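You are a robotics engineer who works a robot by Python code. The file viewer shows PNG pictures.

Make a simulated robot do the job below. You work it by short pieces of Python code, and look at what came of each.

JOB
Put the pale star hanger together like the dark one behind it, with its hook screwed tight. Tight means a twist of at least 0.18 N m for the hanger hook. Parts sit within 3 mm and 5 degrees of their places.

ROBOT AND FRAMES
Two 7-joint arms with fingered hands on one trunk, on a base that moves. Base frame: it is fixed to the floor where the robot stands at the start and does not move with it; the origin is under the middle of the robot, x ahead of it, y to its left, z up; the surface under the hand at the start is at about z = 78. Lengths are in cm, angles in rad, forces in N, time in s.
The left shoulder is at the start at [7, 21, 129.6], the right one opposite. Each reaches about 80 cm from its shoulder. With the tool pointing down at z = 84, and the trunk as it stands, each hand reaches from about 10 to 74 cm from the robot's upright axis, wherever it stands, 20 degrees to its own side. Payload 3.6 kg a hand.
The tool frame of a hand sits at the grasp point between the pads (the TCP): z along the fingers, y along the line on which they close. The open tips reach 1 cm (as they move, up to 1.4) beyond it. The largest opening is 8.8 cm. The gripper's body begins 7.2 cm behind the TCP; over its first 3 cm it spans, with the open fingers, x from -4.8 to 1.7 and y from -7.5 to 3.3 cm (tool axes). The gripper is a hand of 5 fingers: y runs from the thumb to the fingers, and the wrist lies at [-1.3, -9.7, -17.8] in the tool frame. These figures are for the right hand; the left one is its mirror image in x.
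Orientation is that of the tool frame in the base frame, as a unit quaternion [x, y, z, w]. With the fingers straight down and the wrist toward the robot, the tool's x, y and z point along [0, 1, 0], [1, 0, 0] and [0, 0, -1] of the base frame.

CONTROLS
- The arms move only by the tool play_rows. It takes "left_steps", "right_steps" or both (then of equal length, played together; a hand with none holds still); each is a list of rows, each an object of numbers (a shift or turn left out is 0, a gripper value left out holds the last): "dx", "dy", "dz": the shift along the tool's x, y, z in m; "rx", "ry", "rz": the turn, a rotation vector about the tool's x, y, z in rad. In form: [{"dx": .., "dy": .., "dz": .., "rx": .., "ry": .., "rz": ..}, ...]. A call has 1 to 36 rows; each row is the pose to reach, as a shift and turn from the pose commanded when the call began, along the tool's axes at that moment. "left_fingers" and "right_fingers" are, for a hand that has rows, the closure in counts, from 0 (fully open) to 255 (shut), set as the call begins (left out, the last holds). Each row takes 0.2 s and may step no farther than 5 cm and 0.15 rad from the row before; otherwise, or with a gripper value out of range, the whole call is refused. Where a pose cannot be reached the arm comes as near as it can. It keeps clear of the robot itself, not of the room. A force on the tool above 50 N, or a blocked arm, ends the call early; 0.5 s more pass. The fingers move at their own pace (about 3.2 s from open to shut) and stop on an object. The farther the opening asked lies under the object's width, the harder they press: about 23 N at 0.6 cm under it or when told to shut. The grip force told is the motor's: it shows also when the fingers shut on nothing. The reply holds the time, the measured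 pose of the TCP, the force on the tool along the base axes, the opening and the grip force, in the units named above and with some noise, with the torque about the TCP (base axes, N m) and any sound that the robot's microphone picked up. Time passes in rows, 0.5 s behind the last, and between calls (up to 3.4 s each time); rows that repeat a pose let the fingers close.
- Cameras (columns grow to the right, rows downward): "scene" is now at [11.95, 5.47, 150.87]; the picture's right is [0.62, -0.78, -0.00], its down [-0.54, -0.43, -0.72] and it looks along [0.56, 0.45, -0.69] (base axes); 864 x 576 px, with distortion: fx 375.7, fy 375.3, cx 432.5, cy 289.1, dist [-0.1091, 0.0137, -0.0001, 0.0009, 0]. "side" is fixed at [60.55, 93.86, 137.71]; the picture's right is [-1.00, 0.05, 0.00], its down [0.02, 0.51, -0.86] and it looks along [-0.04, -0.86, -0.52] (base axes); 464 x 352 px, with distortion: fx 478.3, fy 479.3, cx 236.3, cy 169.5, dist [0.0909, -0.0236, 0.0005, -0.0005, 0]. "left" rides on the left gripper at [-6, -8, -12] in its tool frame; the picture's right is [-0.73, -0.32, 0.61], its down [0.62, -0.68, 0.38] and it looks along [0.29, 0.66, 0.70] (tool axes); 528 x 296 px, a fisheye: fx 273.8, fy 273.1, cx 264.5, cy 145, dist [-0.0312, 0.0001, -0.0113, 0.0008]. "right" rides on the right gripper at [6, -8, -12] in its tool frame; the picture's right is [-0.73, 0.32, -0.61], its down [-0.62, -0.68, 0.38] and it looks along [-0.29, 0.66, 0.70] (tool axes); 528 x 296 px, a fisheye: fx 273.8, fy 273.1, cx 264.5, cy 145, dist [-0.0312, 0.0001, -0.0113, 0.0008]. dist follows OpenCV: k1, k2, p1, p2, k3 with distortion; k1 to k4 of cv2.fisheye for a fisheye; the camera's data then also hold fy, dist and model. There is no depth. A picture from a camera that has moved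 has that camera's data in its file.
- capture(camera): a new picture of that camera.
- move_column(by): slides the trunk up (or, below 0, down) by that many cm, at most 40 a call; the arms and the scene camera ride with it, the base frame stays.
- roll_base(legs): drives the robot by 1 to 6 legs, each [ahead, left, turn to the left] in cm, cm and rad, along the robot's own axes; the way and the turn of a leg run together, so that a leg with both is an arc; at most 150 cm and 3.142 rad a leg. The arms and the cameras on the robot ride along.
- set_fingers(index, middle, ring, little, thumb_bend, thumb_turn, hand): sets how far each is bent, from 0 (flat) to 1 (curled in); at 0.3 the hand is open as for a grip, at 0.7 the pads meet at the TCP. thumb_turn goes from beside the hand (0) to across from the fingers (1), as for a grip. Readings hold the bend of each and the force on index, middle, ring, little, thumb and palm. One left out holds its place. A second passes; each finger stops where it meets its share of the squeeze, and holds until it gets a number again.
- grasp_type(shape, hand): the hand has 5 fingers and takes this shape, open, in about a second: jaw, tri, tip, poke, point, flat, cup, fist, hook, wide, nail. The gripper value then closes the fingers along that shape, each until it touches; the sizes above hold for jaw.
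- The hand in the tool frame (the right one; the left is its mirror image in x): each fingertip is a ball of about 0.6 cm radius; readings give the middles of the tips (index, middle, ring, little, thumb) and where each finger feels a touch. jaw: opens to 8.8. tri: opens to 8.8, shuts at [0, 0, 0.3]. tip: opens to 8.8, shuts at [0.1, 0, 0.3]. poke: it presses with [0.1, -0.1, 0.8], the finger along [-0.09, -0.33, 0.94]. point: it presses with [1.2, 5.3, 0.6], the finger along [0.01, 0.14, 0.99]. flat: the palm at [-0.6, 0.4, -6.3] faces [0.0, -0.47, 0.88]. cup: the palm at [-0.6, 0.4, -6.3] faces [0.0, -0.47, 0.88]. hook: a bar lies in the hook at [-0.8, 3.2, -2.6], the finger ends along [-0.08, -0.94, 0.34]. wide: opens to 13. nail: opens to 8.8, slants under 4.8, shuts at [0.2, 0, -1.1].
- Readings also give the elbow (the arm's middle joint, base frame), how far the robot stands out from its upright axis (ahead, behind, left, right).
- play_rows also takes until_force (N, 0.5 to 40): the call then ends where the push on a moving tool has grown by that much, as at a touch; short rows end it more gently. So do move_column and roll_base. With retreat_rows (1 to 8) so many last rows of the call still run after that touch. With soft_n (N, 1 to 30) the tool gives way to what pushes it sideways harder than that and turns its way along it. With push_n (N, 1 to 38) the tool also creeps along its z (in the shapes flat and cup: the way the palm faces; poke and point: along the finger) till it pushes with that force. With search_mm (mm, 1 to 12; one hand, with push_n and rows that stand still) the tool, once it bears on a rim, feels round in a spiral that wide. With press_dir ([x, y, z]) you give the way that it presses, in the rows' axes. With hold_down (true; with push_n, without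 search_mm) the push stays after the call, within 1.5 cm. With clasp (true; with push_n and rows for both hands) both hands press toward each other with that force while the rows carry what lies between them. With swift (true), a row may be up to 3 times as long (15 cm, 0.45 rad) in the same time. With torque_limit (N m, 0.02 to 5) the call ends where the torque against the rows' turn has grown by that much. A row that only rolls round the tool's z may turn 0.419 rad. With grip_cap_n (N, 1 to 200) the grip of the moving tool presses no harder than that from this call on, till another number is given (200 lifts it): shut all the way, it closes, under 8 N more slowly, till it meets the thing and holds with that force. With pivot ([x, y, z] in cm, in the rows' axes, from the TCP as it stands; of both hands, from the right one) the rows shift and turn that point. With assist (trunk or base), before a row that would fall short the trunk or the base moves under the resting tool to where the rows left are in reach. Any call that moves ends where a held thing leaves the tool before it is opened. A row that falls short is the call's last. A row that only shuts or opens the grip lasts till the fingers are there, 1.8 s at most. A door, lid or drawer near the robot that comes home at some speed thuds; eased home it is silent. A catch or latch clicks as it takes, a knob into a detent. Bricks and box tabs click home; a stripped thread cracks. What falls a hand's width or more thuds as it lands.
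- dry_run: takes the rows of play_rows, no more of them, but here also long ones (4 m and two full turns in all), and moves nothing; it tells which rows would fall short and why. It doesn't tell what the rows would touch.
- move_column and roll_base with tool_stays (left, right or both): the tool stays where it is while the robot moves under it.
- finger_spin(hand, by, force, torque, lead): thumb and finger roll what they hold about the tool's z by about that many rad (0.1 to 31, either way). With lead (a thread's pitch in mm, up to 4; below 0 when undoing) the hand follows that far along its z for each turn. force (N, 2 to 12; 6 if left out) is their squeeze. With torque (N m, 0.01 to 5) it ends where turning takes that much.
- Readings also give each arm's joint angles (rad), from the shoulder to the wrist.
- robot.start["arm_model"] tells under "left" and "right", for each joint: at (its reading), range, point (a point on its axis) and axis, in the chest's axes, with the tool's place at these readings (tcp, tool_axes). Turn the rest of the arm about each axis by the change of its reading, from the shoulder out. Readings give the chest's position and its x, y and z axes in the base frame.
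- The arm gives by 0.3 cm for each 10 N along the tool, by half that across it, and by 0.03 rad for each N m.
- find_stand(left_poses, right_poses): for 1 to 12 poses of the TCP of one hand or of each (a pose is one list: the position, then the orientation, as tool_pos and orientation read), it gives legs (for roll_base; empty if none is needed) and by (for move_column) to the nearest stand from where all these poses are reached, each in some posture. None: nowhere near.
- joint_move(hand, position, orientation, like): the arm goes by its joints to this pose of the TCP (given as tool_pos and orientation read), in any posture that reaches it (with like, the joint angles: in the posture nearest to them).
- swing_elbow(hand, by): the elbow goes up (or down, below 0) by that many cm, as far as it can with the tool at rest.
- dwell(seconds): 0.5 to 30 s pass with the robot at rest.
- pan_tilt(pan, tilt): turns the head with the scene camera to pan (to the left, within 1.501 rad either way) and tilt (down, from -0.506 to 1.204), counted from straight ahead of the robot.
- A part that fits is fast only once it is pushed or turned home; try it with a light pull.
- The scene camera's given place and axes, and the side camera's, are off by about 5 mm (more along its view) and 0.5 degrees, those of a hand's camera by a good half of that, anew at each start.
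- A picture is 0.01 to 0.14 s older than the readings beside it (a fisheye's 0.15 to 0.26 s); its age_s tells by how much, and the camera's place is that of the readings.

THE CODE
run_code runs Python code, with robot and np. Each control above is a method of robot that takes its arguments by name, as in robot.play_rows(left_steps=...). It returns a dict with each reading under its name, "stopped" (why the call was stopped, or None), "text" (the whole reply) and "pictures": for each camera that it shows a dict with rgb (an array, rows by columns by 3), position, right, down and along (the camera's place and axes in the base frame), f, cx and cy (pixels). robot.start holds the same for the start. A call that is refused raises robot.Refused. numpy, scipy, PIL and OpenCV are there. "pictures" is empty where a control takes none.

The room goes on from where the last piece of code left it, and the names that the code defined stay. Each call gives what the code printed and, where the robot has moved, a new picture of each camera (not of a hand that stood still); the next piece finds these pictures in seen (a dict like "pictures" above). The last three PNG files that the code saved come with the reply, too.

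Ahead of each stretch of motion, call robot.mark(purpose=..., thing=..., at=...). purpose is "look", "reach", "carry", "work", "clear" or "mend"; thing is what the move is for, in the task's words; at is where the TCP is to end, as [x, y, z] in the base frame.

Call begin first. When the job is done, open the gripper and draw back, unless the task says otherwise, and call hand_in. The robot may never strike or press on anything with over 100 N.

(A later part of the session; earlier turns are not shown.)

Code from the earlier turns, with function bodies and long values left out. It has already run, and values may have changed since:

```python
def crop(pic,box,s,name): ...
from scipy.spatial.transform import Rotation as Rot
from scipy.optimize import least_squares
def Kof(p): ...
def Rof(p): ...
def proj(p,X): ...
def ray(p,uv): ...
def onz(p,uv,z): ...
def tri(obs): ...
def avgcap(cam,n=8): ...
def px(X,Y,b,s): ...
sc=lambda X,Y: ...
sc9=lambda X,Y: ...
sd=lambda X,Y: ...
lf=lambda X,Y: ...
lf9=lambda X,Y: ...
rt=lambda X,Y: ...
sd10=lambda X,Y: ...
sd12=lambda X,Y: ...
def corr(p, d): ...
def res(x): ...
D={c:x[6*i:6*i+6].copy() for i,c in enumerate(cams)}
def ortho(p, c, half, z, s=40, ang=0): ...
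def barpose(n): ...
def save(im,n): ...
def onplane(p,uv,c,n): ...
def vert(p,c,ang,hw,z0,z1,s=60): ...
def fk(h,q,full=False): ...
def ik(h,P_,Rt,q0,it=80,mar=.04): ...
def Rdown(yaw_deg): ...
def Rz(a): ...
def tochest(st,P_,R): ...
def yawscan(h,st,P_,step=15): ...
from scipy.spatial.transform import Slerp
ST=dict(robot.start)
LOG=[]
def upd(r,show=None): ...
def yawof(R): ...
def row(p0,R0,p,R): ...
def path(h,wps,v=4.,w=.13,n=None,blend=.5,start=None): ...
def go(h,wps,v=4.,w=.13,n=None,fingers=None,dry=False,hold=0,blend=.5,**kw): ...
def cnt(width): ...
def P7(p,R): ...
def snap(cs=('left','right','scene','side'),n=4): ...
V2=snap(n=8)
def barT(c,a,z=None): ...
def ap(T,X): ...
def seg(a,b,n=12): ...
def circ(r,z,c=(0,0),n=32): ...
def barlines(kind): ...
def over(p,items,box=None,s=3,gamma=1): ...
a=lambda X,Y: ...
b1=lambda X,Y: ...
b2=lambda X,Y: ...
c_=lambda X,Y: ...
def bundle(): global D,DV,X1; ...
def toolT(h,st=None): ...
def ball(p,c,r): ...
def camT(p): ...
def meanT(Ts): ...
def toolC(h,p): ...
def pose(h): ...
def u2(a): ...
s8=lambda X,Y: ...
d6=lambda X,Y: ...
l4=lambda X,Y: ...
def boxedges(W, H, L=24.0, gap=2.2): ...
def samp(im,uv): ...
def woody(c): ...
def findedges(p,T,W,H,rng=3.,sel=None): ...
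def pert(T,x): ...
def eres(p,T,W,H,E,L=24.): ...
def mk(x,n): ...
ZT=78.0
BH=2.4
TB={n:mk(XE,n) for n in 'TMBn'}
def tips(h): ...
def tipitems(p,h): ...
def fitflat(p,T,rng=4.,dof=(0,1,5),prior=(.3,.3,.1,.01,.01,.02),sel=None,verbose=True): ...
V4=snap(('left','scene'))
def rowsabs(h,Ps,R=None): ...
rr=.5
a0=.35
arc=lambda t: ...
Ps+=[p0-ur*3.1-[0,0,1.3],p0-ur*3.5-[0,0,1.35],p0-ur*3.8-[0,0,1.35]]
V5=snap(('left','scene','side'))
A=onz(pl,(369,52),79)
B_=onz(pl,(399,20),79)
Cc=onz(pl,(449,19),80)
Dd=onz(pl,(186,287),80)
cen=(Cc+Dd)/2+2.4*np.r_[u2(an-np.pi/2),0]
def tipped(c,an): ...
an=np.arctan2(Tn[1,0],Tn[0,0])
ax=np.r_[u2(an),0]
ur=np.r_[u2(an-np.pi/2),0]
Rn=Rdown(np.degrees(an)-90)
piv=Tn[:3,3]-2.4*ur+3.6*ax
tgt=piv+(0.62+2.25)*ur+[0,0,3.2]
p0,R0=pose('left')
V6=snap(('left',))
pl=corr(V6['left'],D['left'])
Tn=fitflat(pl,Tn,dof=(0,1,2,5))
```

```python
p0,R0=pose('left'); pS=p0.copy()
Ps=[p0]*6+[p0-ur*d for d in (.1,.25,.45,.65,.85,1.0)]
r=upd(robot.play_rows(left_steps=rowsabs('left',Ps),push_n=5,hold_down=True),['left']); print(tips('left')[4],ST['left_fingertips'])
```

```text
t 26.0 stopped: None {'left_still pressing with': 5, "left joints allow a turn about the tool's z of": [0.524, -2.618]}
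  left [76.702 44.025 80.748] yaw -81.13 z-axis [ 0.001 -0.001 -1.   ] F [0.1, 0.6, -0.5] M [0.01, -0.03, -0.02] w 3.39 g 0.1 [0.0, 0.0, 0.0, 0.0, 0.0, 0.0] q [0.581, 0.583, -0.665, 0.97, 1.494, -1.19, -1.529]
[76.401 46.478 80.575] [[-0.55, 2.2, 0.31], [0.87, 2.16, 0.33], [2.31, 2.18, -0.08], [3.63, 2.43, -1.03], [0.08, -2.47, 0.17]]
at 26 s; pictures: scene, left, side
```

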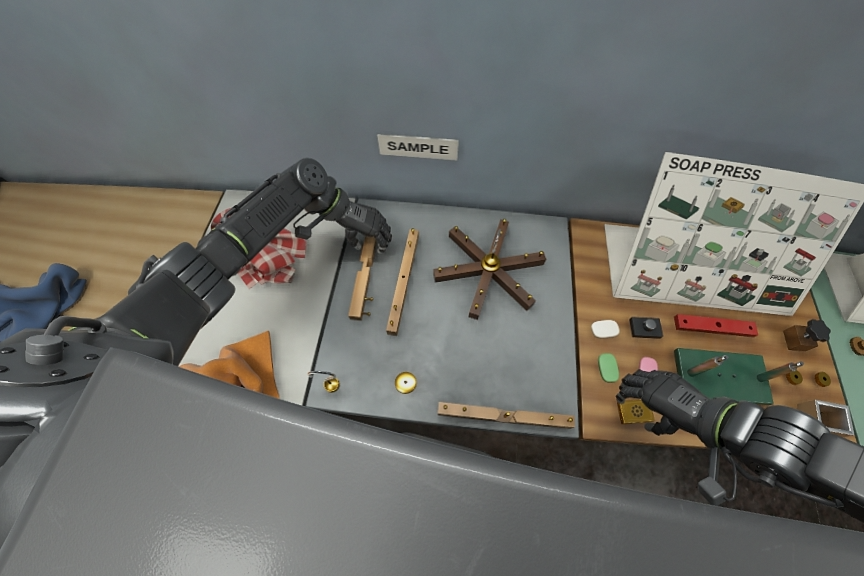

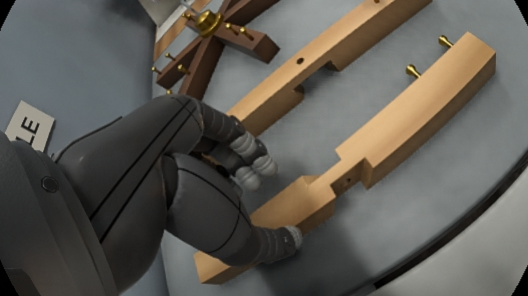

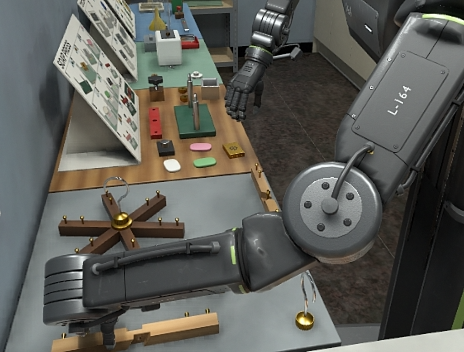

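```python
V7=snap(('left','side')); pl=corr(V7['left'],D['left']); Tn2=fitflat(pl,Tn,dof=(0,1,2,5)); TT=fitflat(pl,TB['T'],dof=(0,1,2,5)); TT6=fitflat(corr(V6['left'],D['left']),TB['T'],dof=(0,1,2,5))
print(toolC('left',V7['left'])[:3,3]); print(ap(np.linalg.inv(Tn2),tips('left')[4])); print(r['text'][:800])
crop(V7['side'],(70,300,170,352),12,'a.png'); crop(V2['side'],(140,225,200,290),14,'b.png'); crop(V2['scene'],(290,185,370,245),14,'c.png')
```

```text
fit [ 0.041 -0.085  0.055] [ 0.     0.    -0.069] n [123] med 0.11
fit [-0.006  0.064 -0.034] [0.    0.    0.013] n [83] med 0.09
fit [ 0.005 -0.054 -0.036] [0.    0.    0.305] n [88] med 0.14
[76.702 44.025 80.748]
[[ 3.715  1.685 -3.053]]
time: 26.0
left_tool_pos: [76.68, 44.01, 80.8]
left_orientation: [0.997, 0.077, 0.001, 0.001]
left_contact_force: [0.1, 0.6, -0.5]
left_still pressing with: 5
left_moment: [0.01, -0.03, -0.02]
left_width: 3.39
left_gripper_force: 0.1
left_shape: jaw
left_bend: [0.55, 0.56, 0.55, 0.55, 0.54, 1.0]
left_finger forces: [0.0, 0.0, 0.0, 0.0, 0.0, 0.0]
left_fingertips: [[-0.55, 2.2, 0.31], [0.87, 2.16, 0.33], [2.31, 2.18, -0.08], [3.63, 2.43, -1.03], [0.08, -2.47, 0.17]]
left_joint angles: [0.581, 0.583, -0.665, 0.97, 1.494, -1.19, -1.529]
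left_elbow: [48.63, 54.8, 108.49]
right_tool_pos: [52.88, -7.71, 91.1]
right_orientation: [0.34, 0.94, 0.0, 0.001]
right_contact_force: [-0.5, 0.7, 0.6]
right_moment: [0.02, 0.02, 0.02]
right_width: 4.2
right_gripper_force: 0.0
right_shape: jaw
right_bend: [0.5
at 26 s; pictures: a.png, b.png, c.png
```

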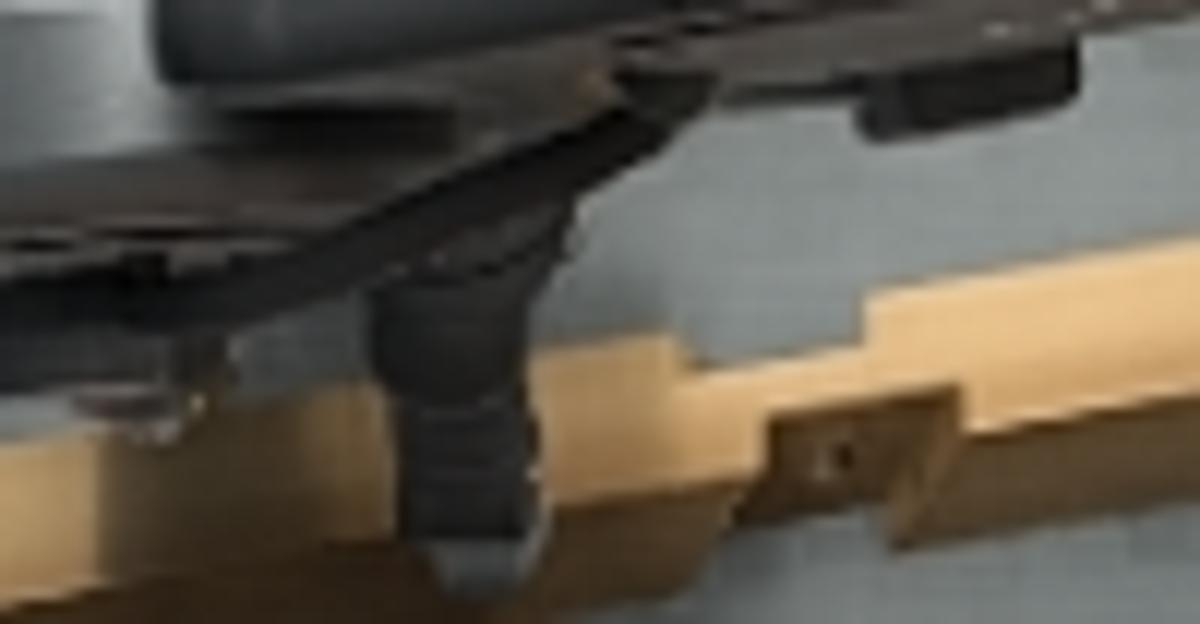

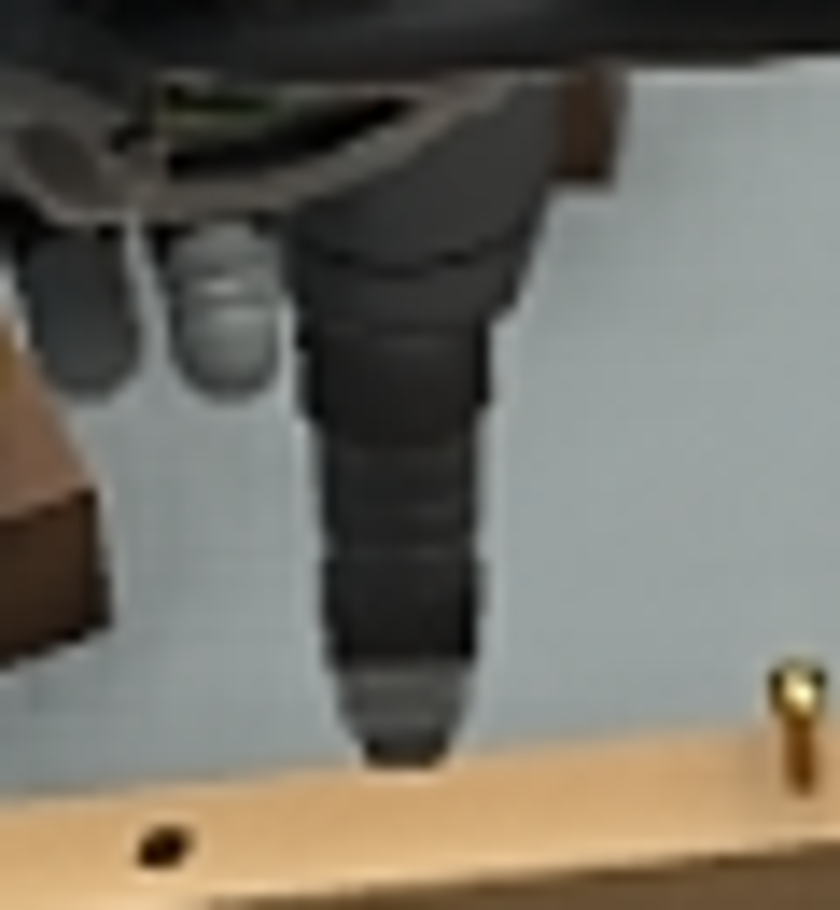

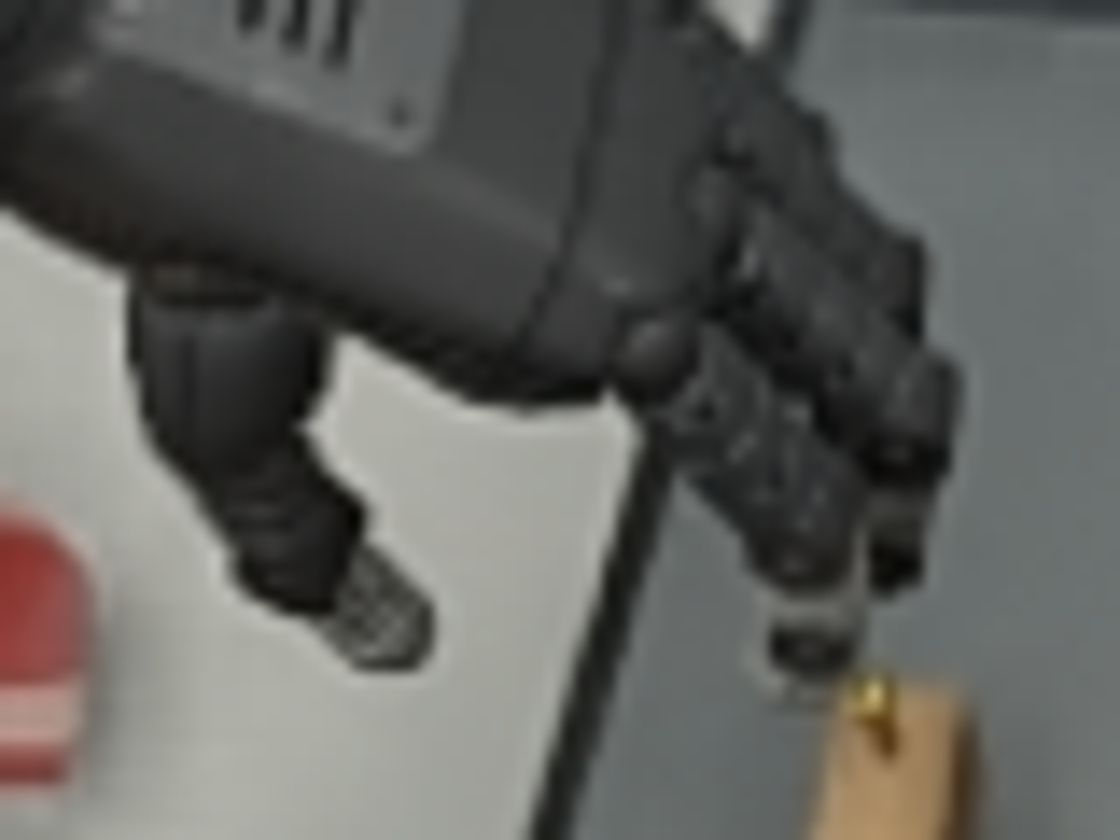

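```python
Tn=Tn2; an=np.arctan2(Tn[1,0],Tn[0,0]); ax=np.r_[u2(an),0]; ur=np.r_[u2(an-np.pi/2),0]; Rn=Rdown(np.degrees(an)-90)
def Rx(d): return Rot.from_rotvec([np.radians(d),0,0]).as_matrix()
def Ry(d): return Rot.from_rotvec([0,np.radians(d),0]).as_matrix()
piv=Tn[:3,3]-2.4*ur+3.2*ax; piv[2]=ZT
Rp=Rn@Rx(18); tgt=piv+.15*ur+[0,0,2.95]-Rp@np.array([0,-2.33,.25])
p0,R0=pose('left'); w_=[(p0+[0,0,.5],R0),(tgt,Rp)]
txt=robot.dry_run(left_steps=path('left',w_,v=.6,w=.06))['text']; print(txt)
if 'every row' in txt:
    go('left',w_,v=.6,w=.06)
    V8=snap(('left',)); pl=corr(V8['left'],D['left']); Tn=fitflat(pl,Tn,dof=(0,1,2,5)); print(ap(np.linalg.inv(Tn),tips('left')),ST['left_fingertips'][4])
```

```text
every row is in reach
left fingertips at the last pose, as now bent (base frame): [[76.1, 41.4, 79.5], [77.5, 41.6, 79.5], [78.9, 41.7, 79.8], [80.3, 41.3, 80.7], [75.9, 45.7, 81.1]]
t 28.1 stopped: None {"left joints allow a turn about the tool's z of": [0.698, -2.443]}
  left [76.155 43.459 80.563] yaw -81.15 z-axis [-0.047  0.31  -0.95 ] F [0.2, -0.3, 0.9] M [-0.01, -0.02, -0.03] w 3.34 g 0.0 [0.0, 0.1, 0.0, 0.1, 0.0, 0.0] q [0.637, 0.579, -0.84, 1.127, 1.166, -1.197, -1.171]
fit [-0.176  0.023  0.094] [ 0.     0.    -0.038] n [45] med 0.07
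[[ 2.622  0.595  1.93 ]
 [ 4.042  0.59   1.888]
 [ 5.482  0.975  2.037]
 [ 6.8    1.801  2.574]
 [ 3.206  2.139 -2.33 ]] [0.03, -2.33, 0.18]
at 28 s; pictures: scene, left, side
```

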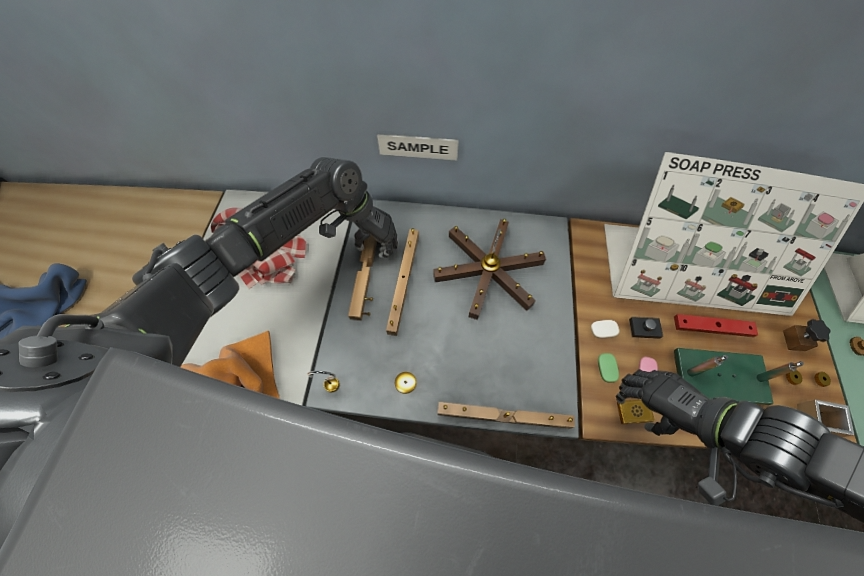

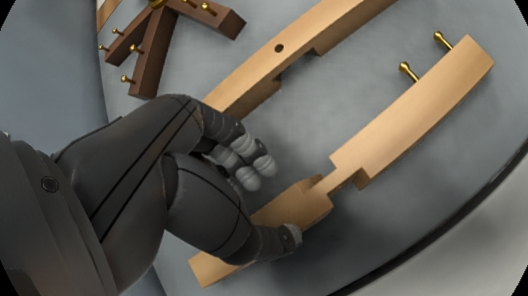

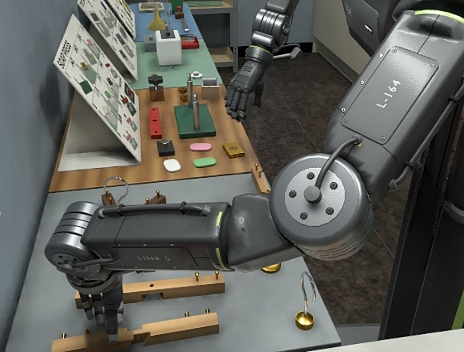

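```python
p0,R0=pose('left'); pS=p0.copy(); dn=[float(v) for v in R0.T@[0,0,-1]]
Ps=[p0+.1*ur]*5+[p0+.1*ur-ur*d for d in (.1,.25,.45,.65,.85,1.0)]
r=upd(robot.play_rows(left_steps=rowsabs('left',Ps),push_n=4,press_dir=dn,hold_down=True),['left']); print(tips('left'),ST['left_fingertips'][4])
```

```text
t 30.7 stopped: None {'left_still pressing with': 4, 'left_touch': [None, None, None, None, [-0.1, -1.86, 0.58]], "left joints allow a turn about the tool's z of": [0.698, -2.618]}
  left [76.169 44.117 79.915] yaw -81.19 z-axis [-0.046  0.31  -0.95 ] F [0.2, 0.8, 2.8] M [0.02, -0.02, -0.05] w 3.29 g 0.0 [0.0, 0.0, 0.0, 0.0, 2.1, 0.0] q [0.63, 0.581, -0.834, 1.1, 1.173, -1.185, -1.203]
[[75.931 42.065 78.929]
 [77.327 42.325 78.926]
 [78.772 42.399 79.311]
 [80.157 42.071 80.138]
 [75.851 46.364 80.475]] [0.03, -2.33, 0.18]
at 31 s; pictures: scene, left, side
```

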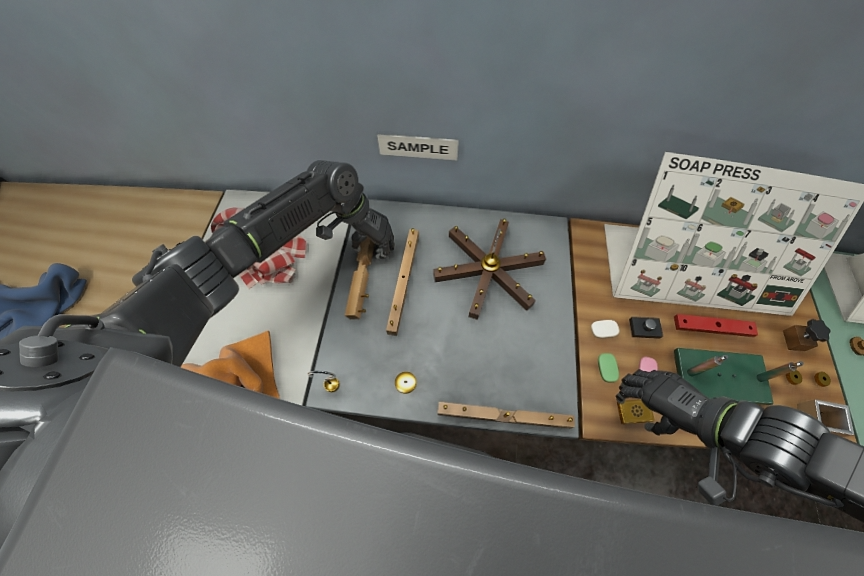

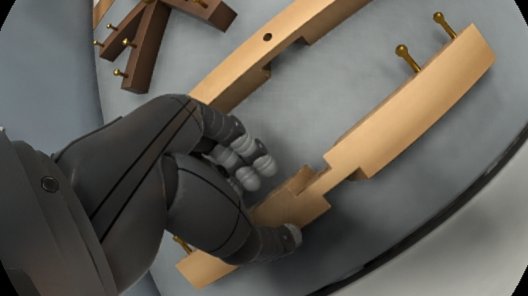

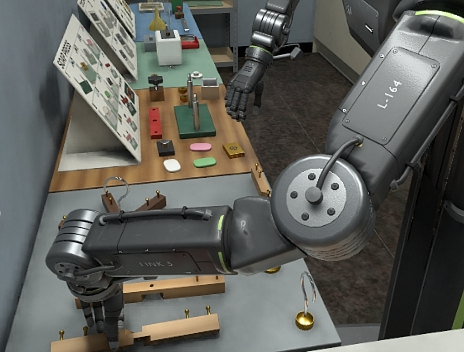

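```python
V9=snap(('left',),2); pl=corr(V9['left'],D['left'])
def rolled(t):
    Q=np.eye(4); Q[:3,:3]=Rot.from_rotvec(-ax*t).as_matrix(); Q[:3,3]=piv-Q[:3,:3]@piv; return Q@Tn
Tr=fitflat(pl,rolled(np.radians(18)),dof=(0,1,2,3,4,5),prior=(.3,.3,.1,.2,.03,.02))
t0=np.arcsin(Tr[2,2]); th=tips('left')[4]; loc=ap(np.linalg.inv(Tr),th)[0]; print(np.degrees(t0),loc)
a0=loc[2]+2.4; hh=loc[1]+1; tl=np.array(ST['left_fingertips'][4])
p0,R0=pose('left'); rows=[]
def arc2(t,dphi):
    a=a0+.55*(t-t0-dphi); return np.array([a*np.cos(t)-hh*np.sin(t),a*np.sin(t)+hh*np.cos(t)])
if 8<np.degrees(t0)<30:
    for f in np.linspace(0,1,13)[1:]:
        t=t0+f*(np.radians(68)-t0); ph=18*f; d=arc2(t,np.radians(ph))-arc2(t0,0); R=R0@Rx(-ph)
        rows.append(row(p0,R0,th+ur*d[0]+[0,0,d[1]]-R@tl,R))
    r=upd(robot.play_rows(left_steps=rows,push_n=3,press_dir=[float(v) for v in R0.T@[0,0,-1]]),['left']); print(tips('left'))
```

```text
fit [0.083 0.006 0.165] [-3.794 -0.88  -0.011] n [45] med 0.05
21.884132412931027 [ 3.244  1.543 -2.145]
t 33.7 stopped: None {'left_touch': [[-0.76, 2.42, 0.97], None, None, None, [-0.27, -2.64, 1.04]], "left joints allow a turn about the tool's z of": [0.349, -2.793]}
  left [75.982 45.49  78.972] yaw -81.03 z-axis [ 0.003  0.001 -1.   ] F [0.6, -0.7, 3.2] M [-0.08, -0.01, -0.03] w 3.26 g 0.2 [2.6, 0.1, 0.1, 0.0, 0.4, 0.0] q [0.571, 0.571, -0.646, 0.887, 1.504, -1.183, -1.616]
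[[75.897 43.148 78.68 ]
 [77.179 43.493 78.644]
 [78.603 43.697 79.059]
 [79.943 43.655 80.013]
 [75.649 47.797 78.792]]
at 34 s; pictures: scene, left, side
```

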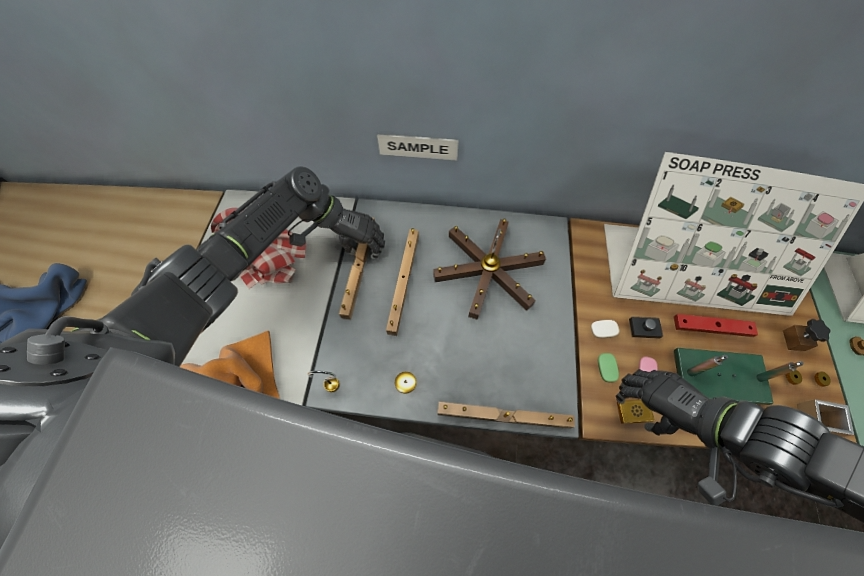

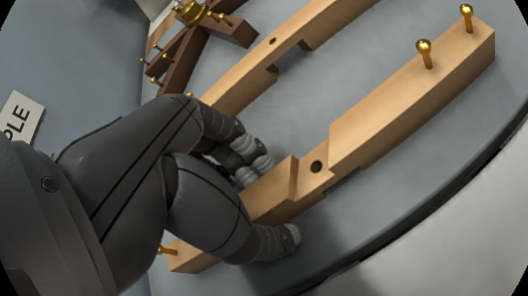

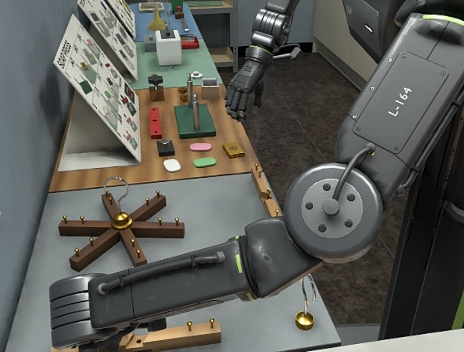

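```python
V10=snap(('left','scene')); pl=corr(V10['left'],D['left'])
hM=onz(pl,(316,167),79.6); pM=onz(pl,(466,10),81.85); an=np.arctan2(*(hM-pM)[[1,0]]); print(hM,pM,np.degrees(an))
TM=fitflat(pl,barT(hM,an),dof=(0,1,2,5)); an=np.arctan2(TM[1,0],TM[0,0]); print(TM[:3,3],np.degrees(an))
g=np.r_[TM[:2,3]+4.3*u2(an),79.45]; Rg=Rdown(np.degrees(an)-90)
robot.mark(purpose='reach',thing='middle bar of the pale star hanger',at=[float(v) for v in g])
p0,R0=pose('left')
go('left',[(p0+[0,0,.35],R0),(g,Rg)],v=.45)
def still(n): return [dict(dx=0.)]*n
r=upd(robot.play_rows(left_steps=still(2),left_fingers=255,grip_cap_n=16),['left']); print(ST['left_fingertips'])
V11=snap(('left',)); pl=corr(V11['left'],D['left']); TM2=fitflat(pl,TM,rng=8,dof=(0,1,2,3,4,5),prior=(.3,.3,.1,.05,.03,.1))
save(over(pl,[(TM2,barlines('M')),(TB['T'],barlines('T')),tipitems(pl,'left')],(160,0,528,296),3.5),'a.png')
```

```text
[72.749 45.545 79.6  ] [62.059 44.334 81.85 ] 6.466075940806704
fit [-0.026 -0.111 -0.105] [ 0.    0.   -0.12] n [111] med 0.11
[72.723 45.434 80.295] 6.345699836283014
t 35.1 stopped: None {"left joints allow a turn about the tool's z of": [0.175, -2.967]}
  left [76.987 45.994 79.209] yaw -83.72 z-axis [-0.003  0.002 -1.   ] F [-0.6, -0.1, 0.0] M [-0.03, -0.02, 0.0] w 3.23 g 0.0 [0.0, 0.0, 0.1, 0.0, 0.0, 0.0] q [0.641, 0.532, -0.656, 0.766, 1.504, -1.234, -1.705]
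t 36.7 stopped: None {'left_mean force': [-0.02, 0.09, 0.29], 'left_touch': [[-0.58, 0.94, 0.31], [0.96, 0.77, 0.32], [2.25, 0.59, 0.0], None, [-0.18, -1.16, 0.27]], 'right_mean force': [0.08, -0.27, -0.06], "left joints allow a turn about the tool's z of": [0.175, -2.967]}
  left [76.993 45.987 79.216] yaw -83.74 z-axis [-0.003  0.002 -1.   ] F [0.0, 0.0, 0.8] M [-0.01, 0.03, 0.02] w 1.31 g 15.6 [9.5, 3.3, 1.9, 0.2, 14.6, 0.0] q [0.642, 0.531, -0.656, 0.766, 1.504, -1.234, -1.705]
[[-0.49, 1.31, 0.41], [1.07, 1.23, 0.3], [2.29, 0.97, 0.07], [3.57, 0.94, -1.08], [-0.08, -1.43, 0.16]]
fit [0.104 0.362 0.251] [ 0.964  3.289 -4.475] n [13] med 0.19
at 37 s; pictures: scene, left, side, a.png
```

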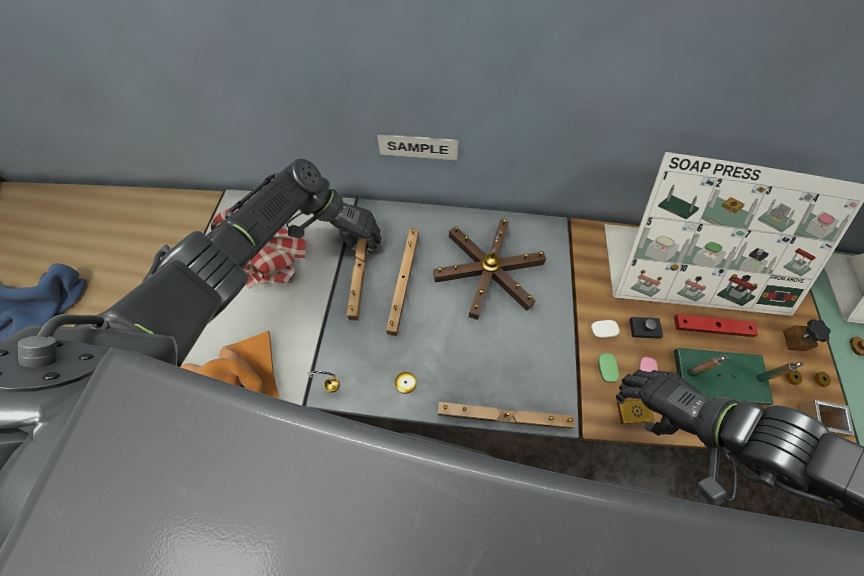

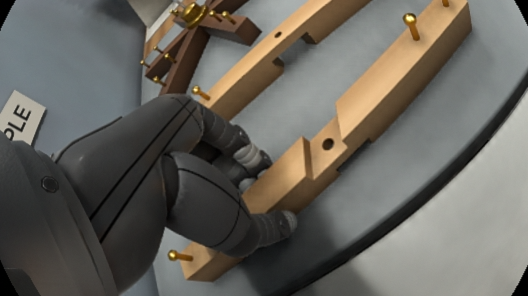

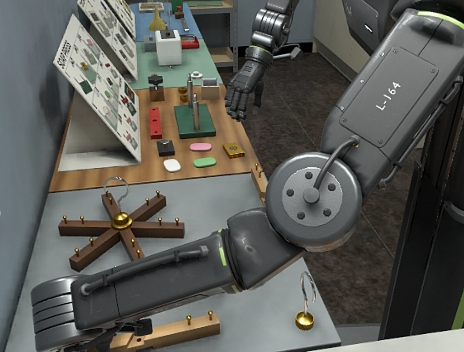

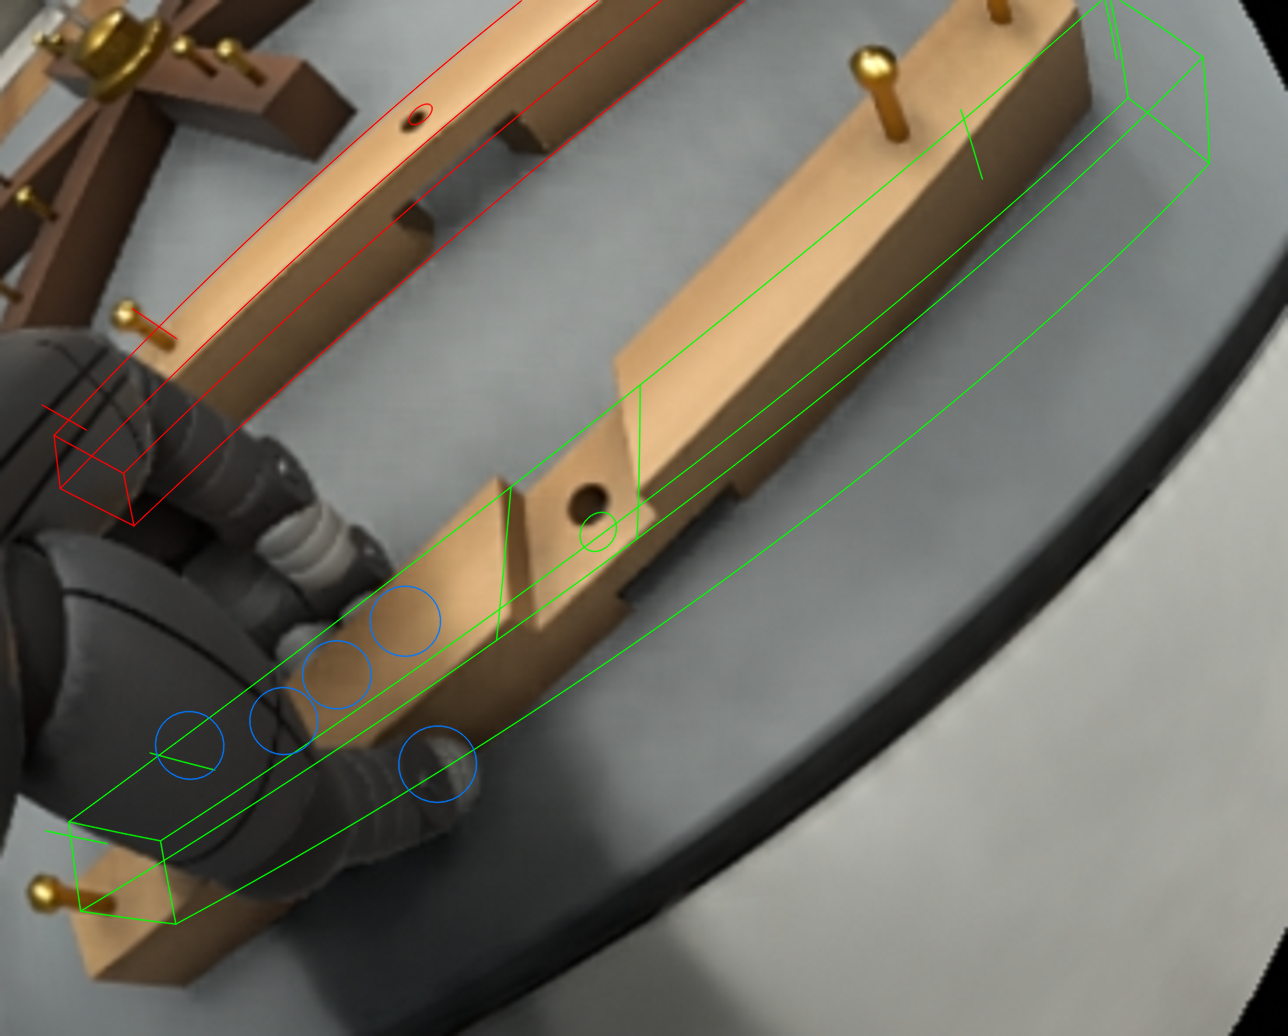

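```python
def fitpts(p,T,pts,prior=(1,1,.5,.1,.05,.3)):
    A=np.array([a for a,b in pts],float); U=np.array([b for a,b in pts])
    s=least_squares(lambda y:np.r_[(proj(p,ap(pert(T,y),A))-U).ravel(),.3*y/np.array(prior)],np.zeros(6),x_scale=[.1]*3+[.01]*3)
    print('pts',s.x[:3],np.degrees(s.x[3:]),np.round(s.fun[:-6],1)); return pert(T,s.x)
e=lambda X,Y:px(X,Y,(160,0),3.5)
TM2=fitpts(pl,TM,[((0,0,-.8),e(588,503)),((-7.5,0,1.45),e(874,66)),((-7.5,0,0),e(899,133)),((10.83,0,1.45),e(43,893)),((10.83,0,0),e(107,903)),((-10.83,0,0),e(1001,16))])
ALL=(0,1,2,3,4,5)
TM2=fitflat(pl,TM2,rng=3,dof=ALL,prior=(.3,.3,.3,.05,.03,.05))
def desc(T): return 'pos %s yaw %.2f up %s'%(T[:3,3],np.degrees(np.arctan2(T[1,0],T[0,0])),T[:3,2])
print(desc(TM2)); G=np.linalg.inv(toolC('left',V11['left']))@TM2; print(G)
aB=np.arctan2(TB['B'][1,0],TB['B'][0,0])
goal=barT(TB['B'][:2,3],aB-np.radians(120),ZT+BH+5.2)@np.linalg.inv(G); print(goal)
p0,R0=pose('left'); w_=[(p0+[-.5,-.3,5.5],R0),(np.r_[(p0[:2]+goal[:2,3])/2,86.2],Slerp([0,1],Rot.from_matrix([R0,goal[:3,:3]]))(.5).as_matrix()),(goal[:3,3],goal[:3,:3])]
go('left',w_,v=3,dry=True)
save(over(pl,[(TM2,barlines('M'))],(160,0,528,296),3.5),'a.png')
```

```text
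pts [ 0.04  -0.265  0.094] [0.309 0.162 6.366] [-0.2 -0.2  0.1 -0.2 -0.3  0.1 -0.1 -0.1  0.3  0.3  0.3  0.2]
fit [-0.096 -0.026 -0.069] [ 0.385 -0.413  0.405] n [109] med 0.12
pos [72.667 45.143 80.319] yaw 13.12 up [-0.004 -0.012  1.   ]
[[ 0.993 -0.119 -0.008 -4.396]
 [-0.119 -0.993  0.009  0.365]
 [-0.009 -0.008 -1.    -1.092]
 [ 0.     0.     0.     1.   ]]
[[ 0.875 -0.484 -0.011 53.783]
 [-0.484 -0.875 -0.004  8.086]
 [-0.008  0.009 -1.    84.469]
 [ 0.     0.     0.     1.   ]]
21 every row is in reach
left fingertips at the last pose, as now bent (base frame): [[52.6, 7.2, 84.2], [54.0, 6.6, 84.3], [55.2, 6.1, 84.6], [56.4, 5.5, 85.6], [54.4, 9.5, 84.4]]
at 37 s; pictures: scene, side, a.png
```

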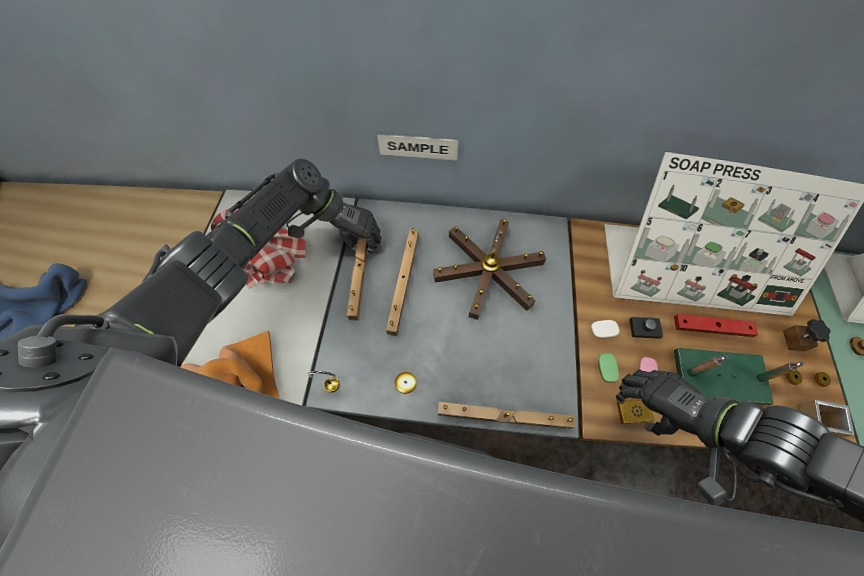

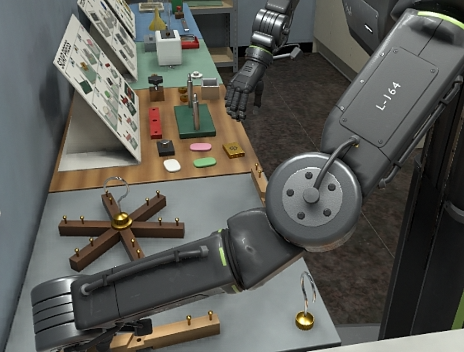

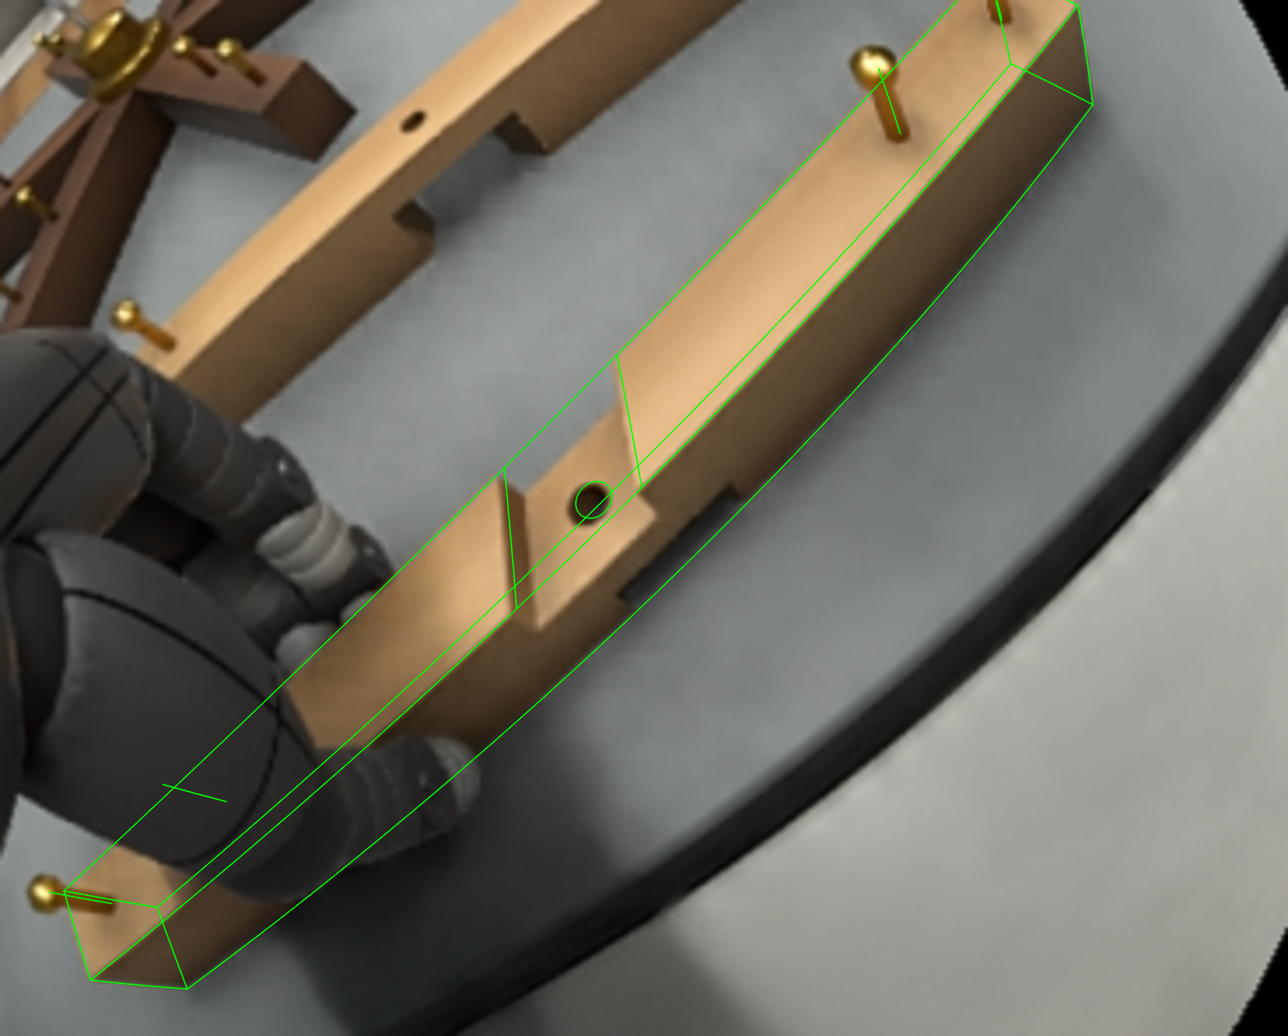

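```python
robot.mark(purpose='carry',thing='middle bar of the pale star hanger',at=[float(goal[0,3]),float(goal[1,3]),79.3])
r=go('left',w_,v=3)
V12=snap(); pl=corr(V12['left'],D['left']); pr=corr(V12['right'],D['right'])
TMh=toolC('left',V12['left'])@G
save(over(pl,[(TMh,barlines('M')),(TB['B'],barlines('B'))],(160,0,528,296),3.5),'a.png')
save(over(pr,[(TMh,barlines('M')),(TB['B'],barlines('B'))],(60,0,300,190),5,.7),'b.png')
```

```text
t 41.6 stopped: None {'left_touch': [[-0.41, 0.89, 0.33], [0.79, 0.82, 0.3], [2.26, 0.65, 0.04], [3.56, 0.47, -1.02], [0.1, -1.11, 0.19]], "left joints allow a turn about the tool's z of": [1.571, -2.094]}
  left [53.702  7.743 84.594] yaw -118.81 z-axis [-0.01  -0.007 -1.   ] F [-0.6, -0.2, -1.2] M [-0.01, 0.0, 0.01] w 1.32 g 15.8 [8.1, 3.6, 2.4, 1.0, 15.0, 0.1] q [0.571, 0.22, -1.314, 1.644, 1.108, -1.152, -0.904]
at 42 s; pictures: scene, left, side, a.png, b.png
```

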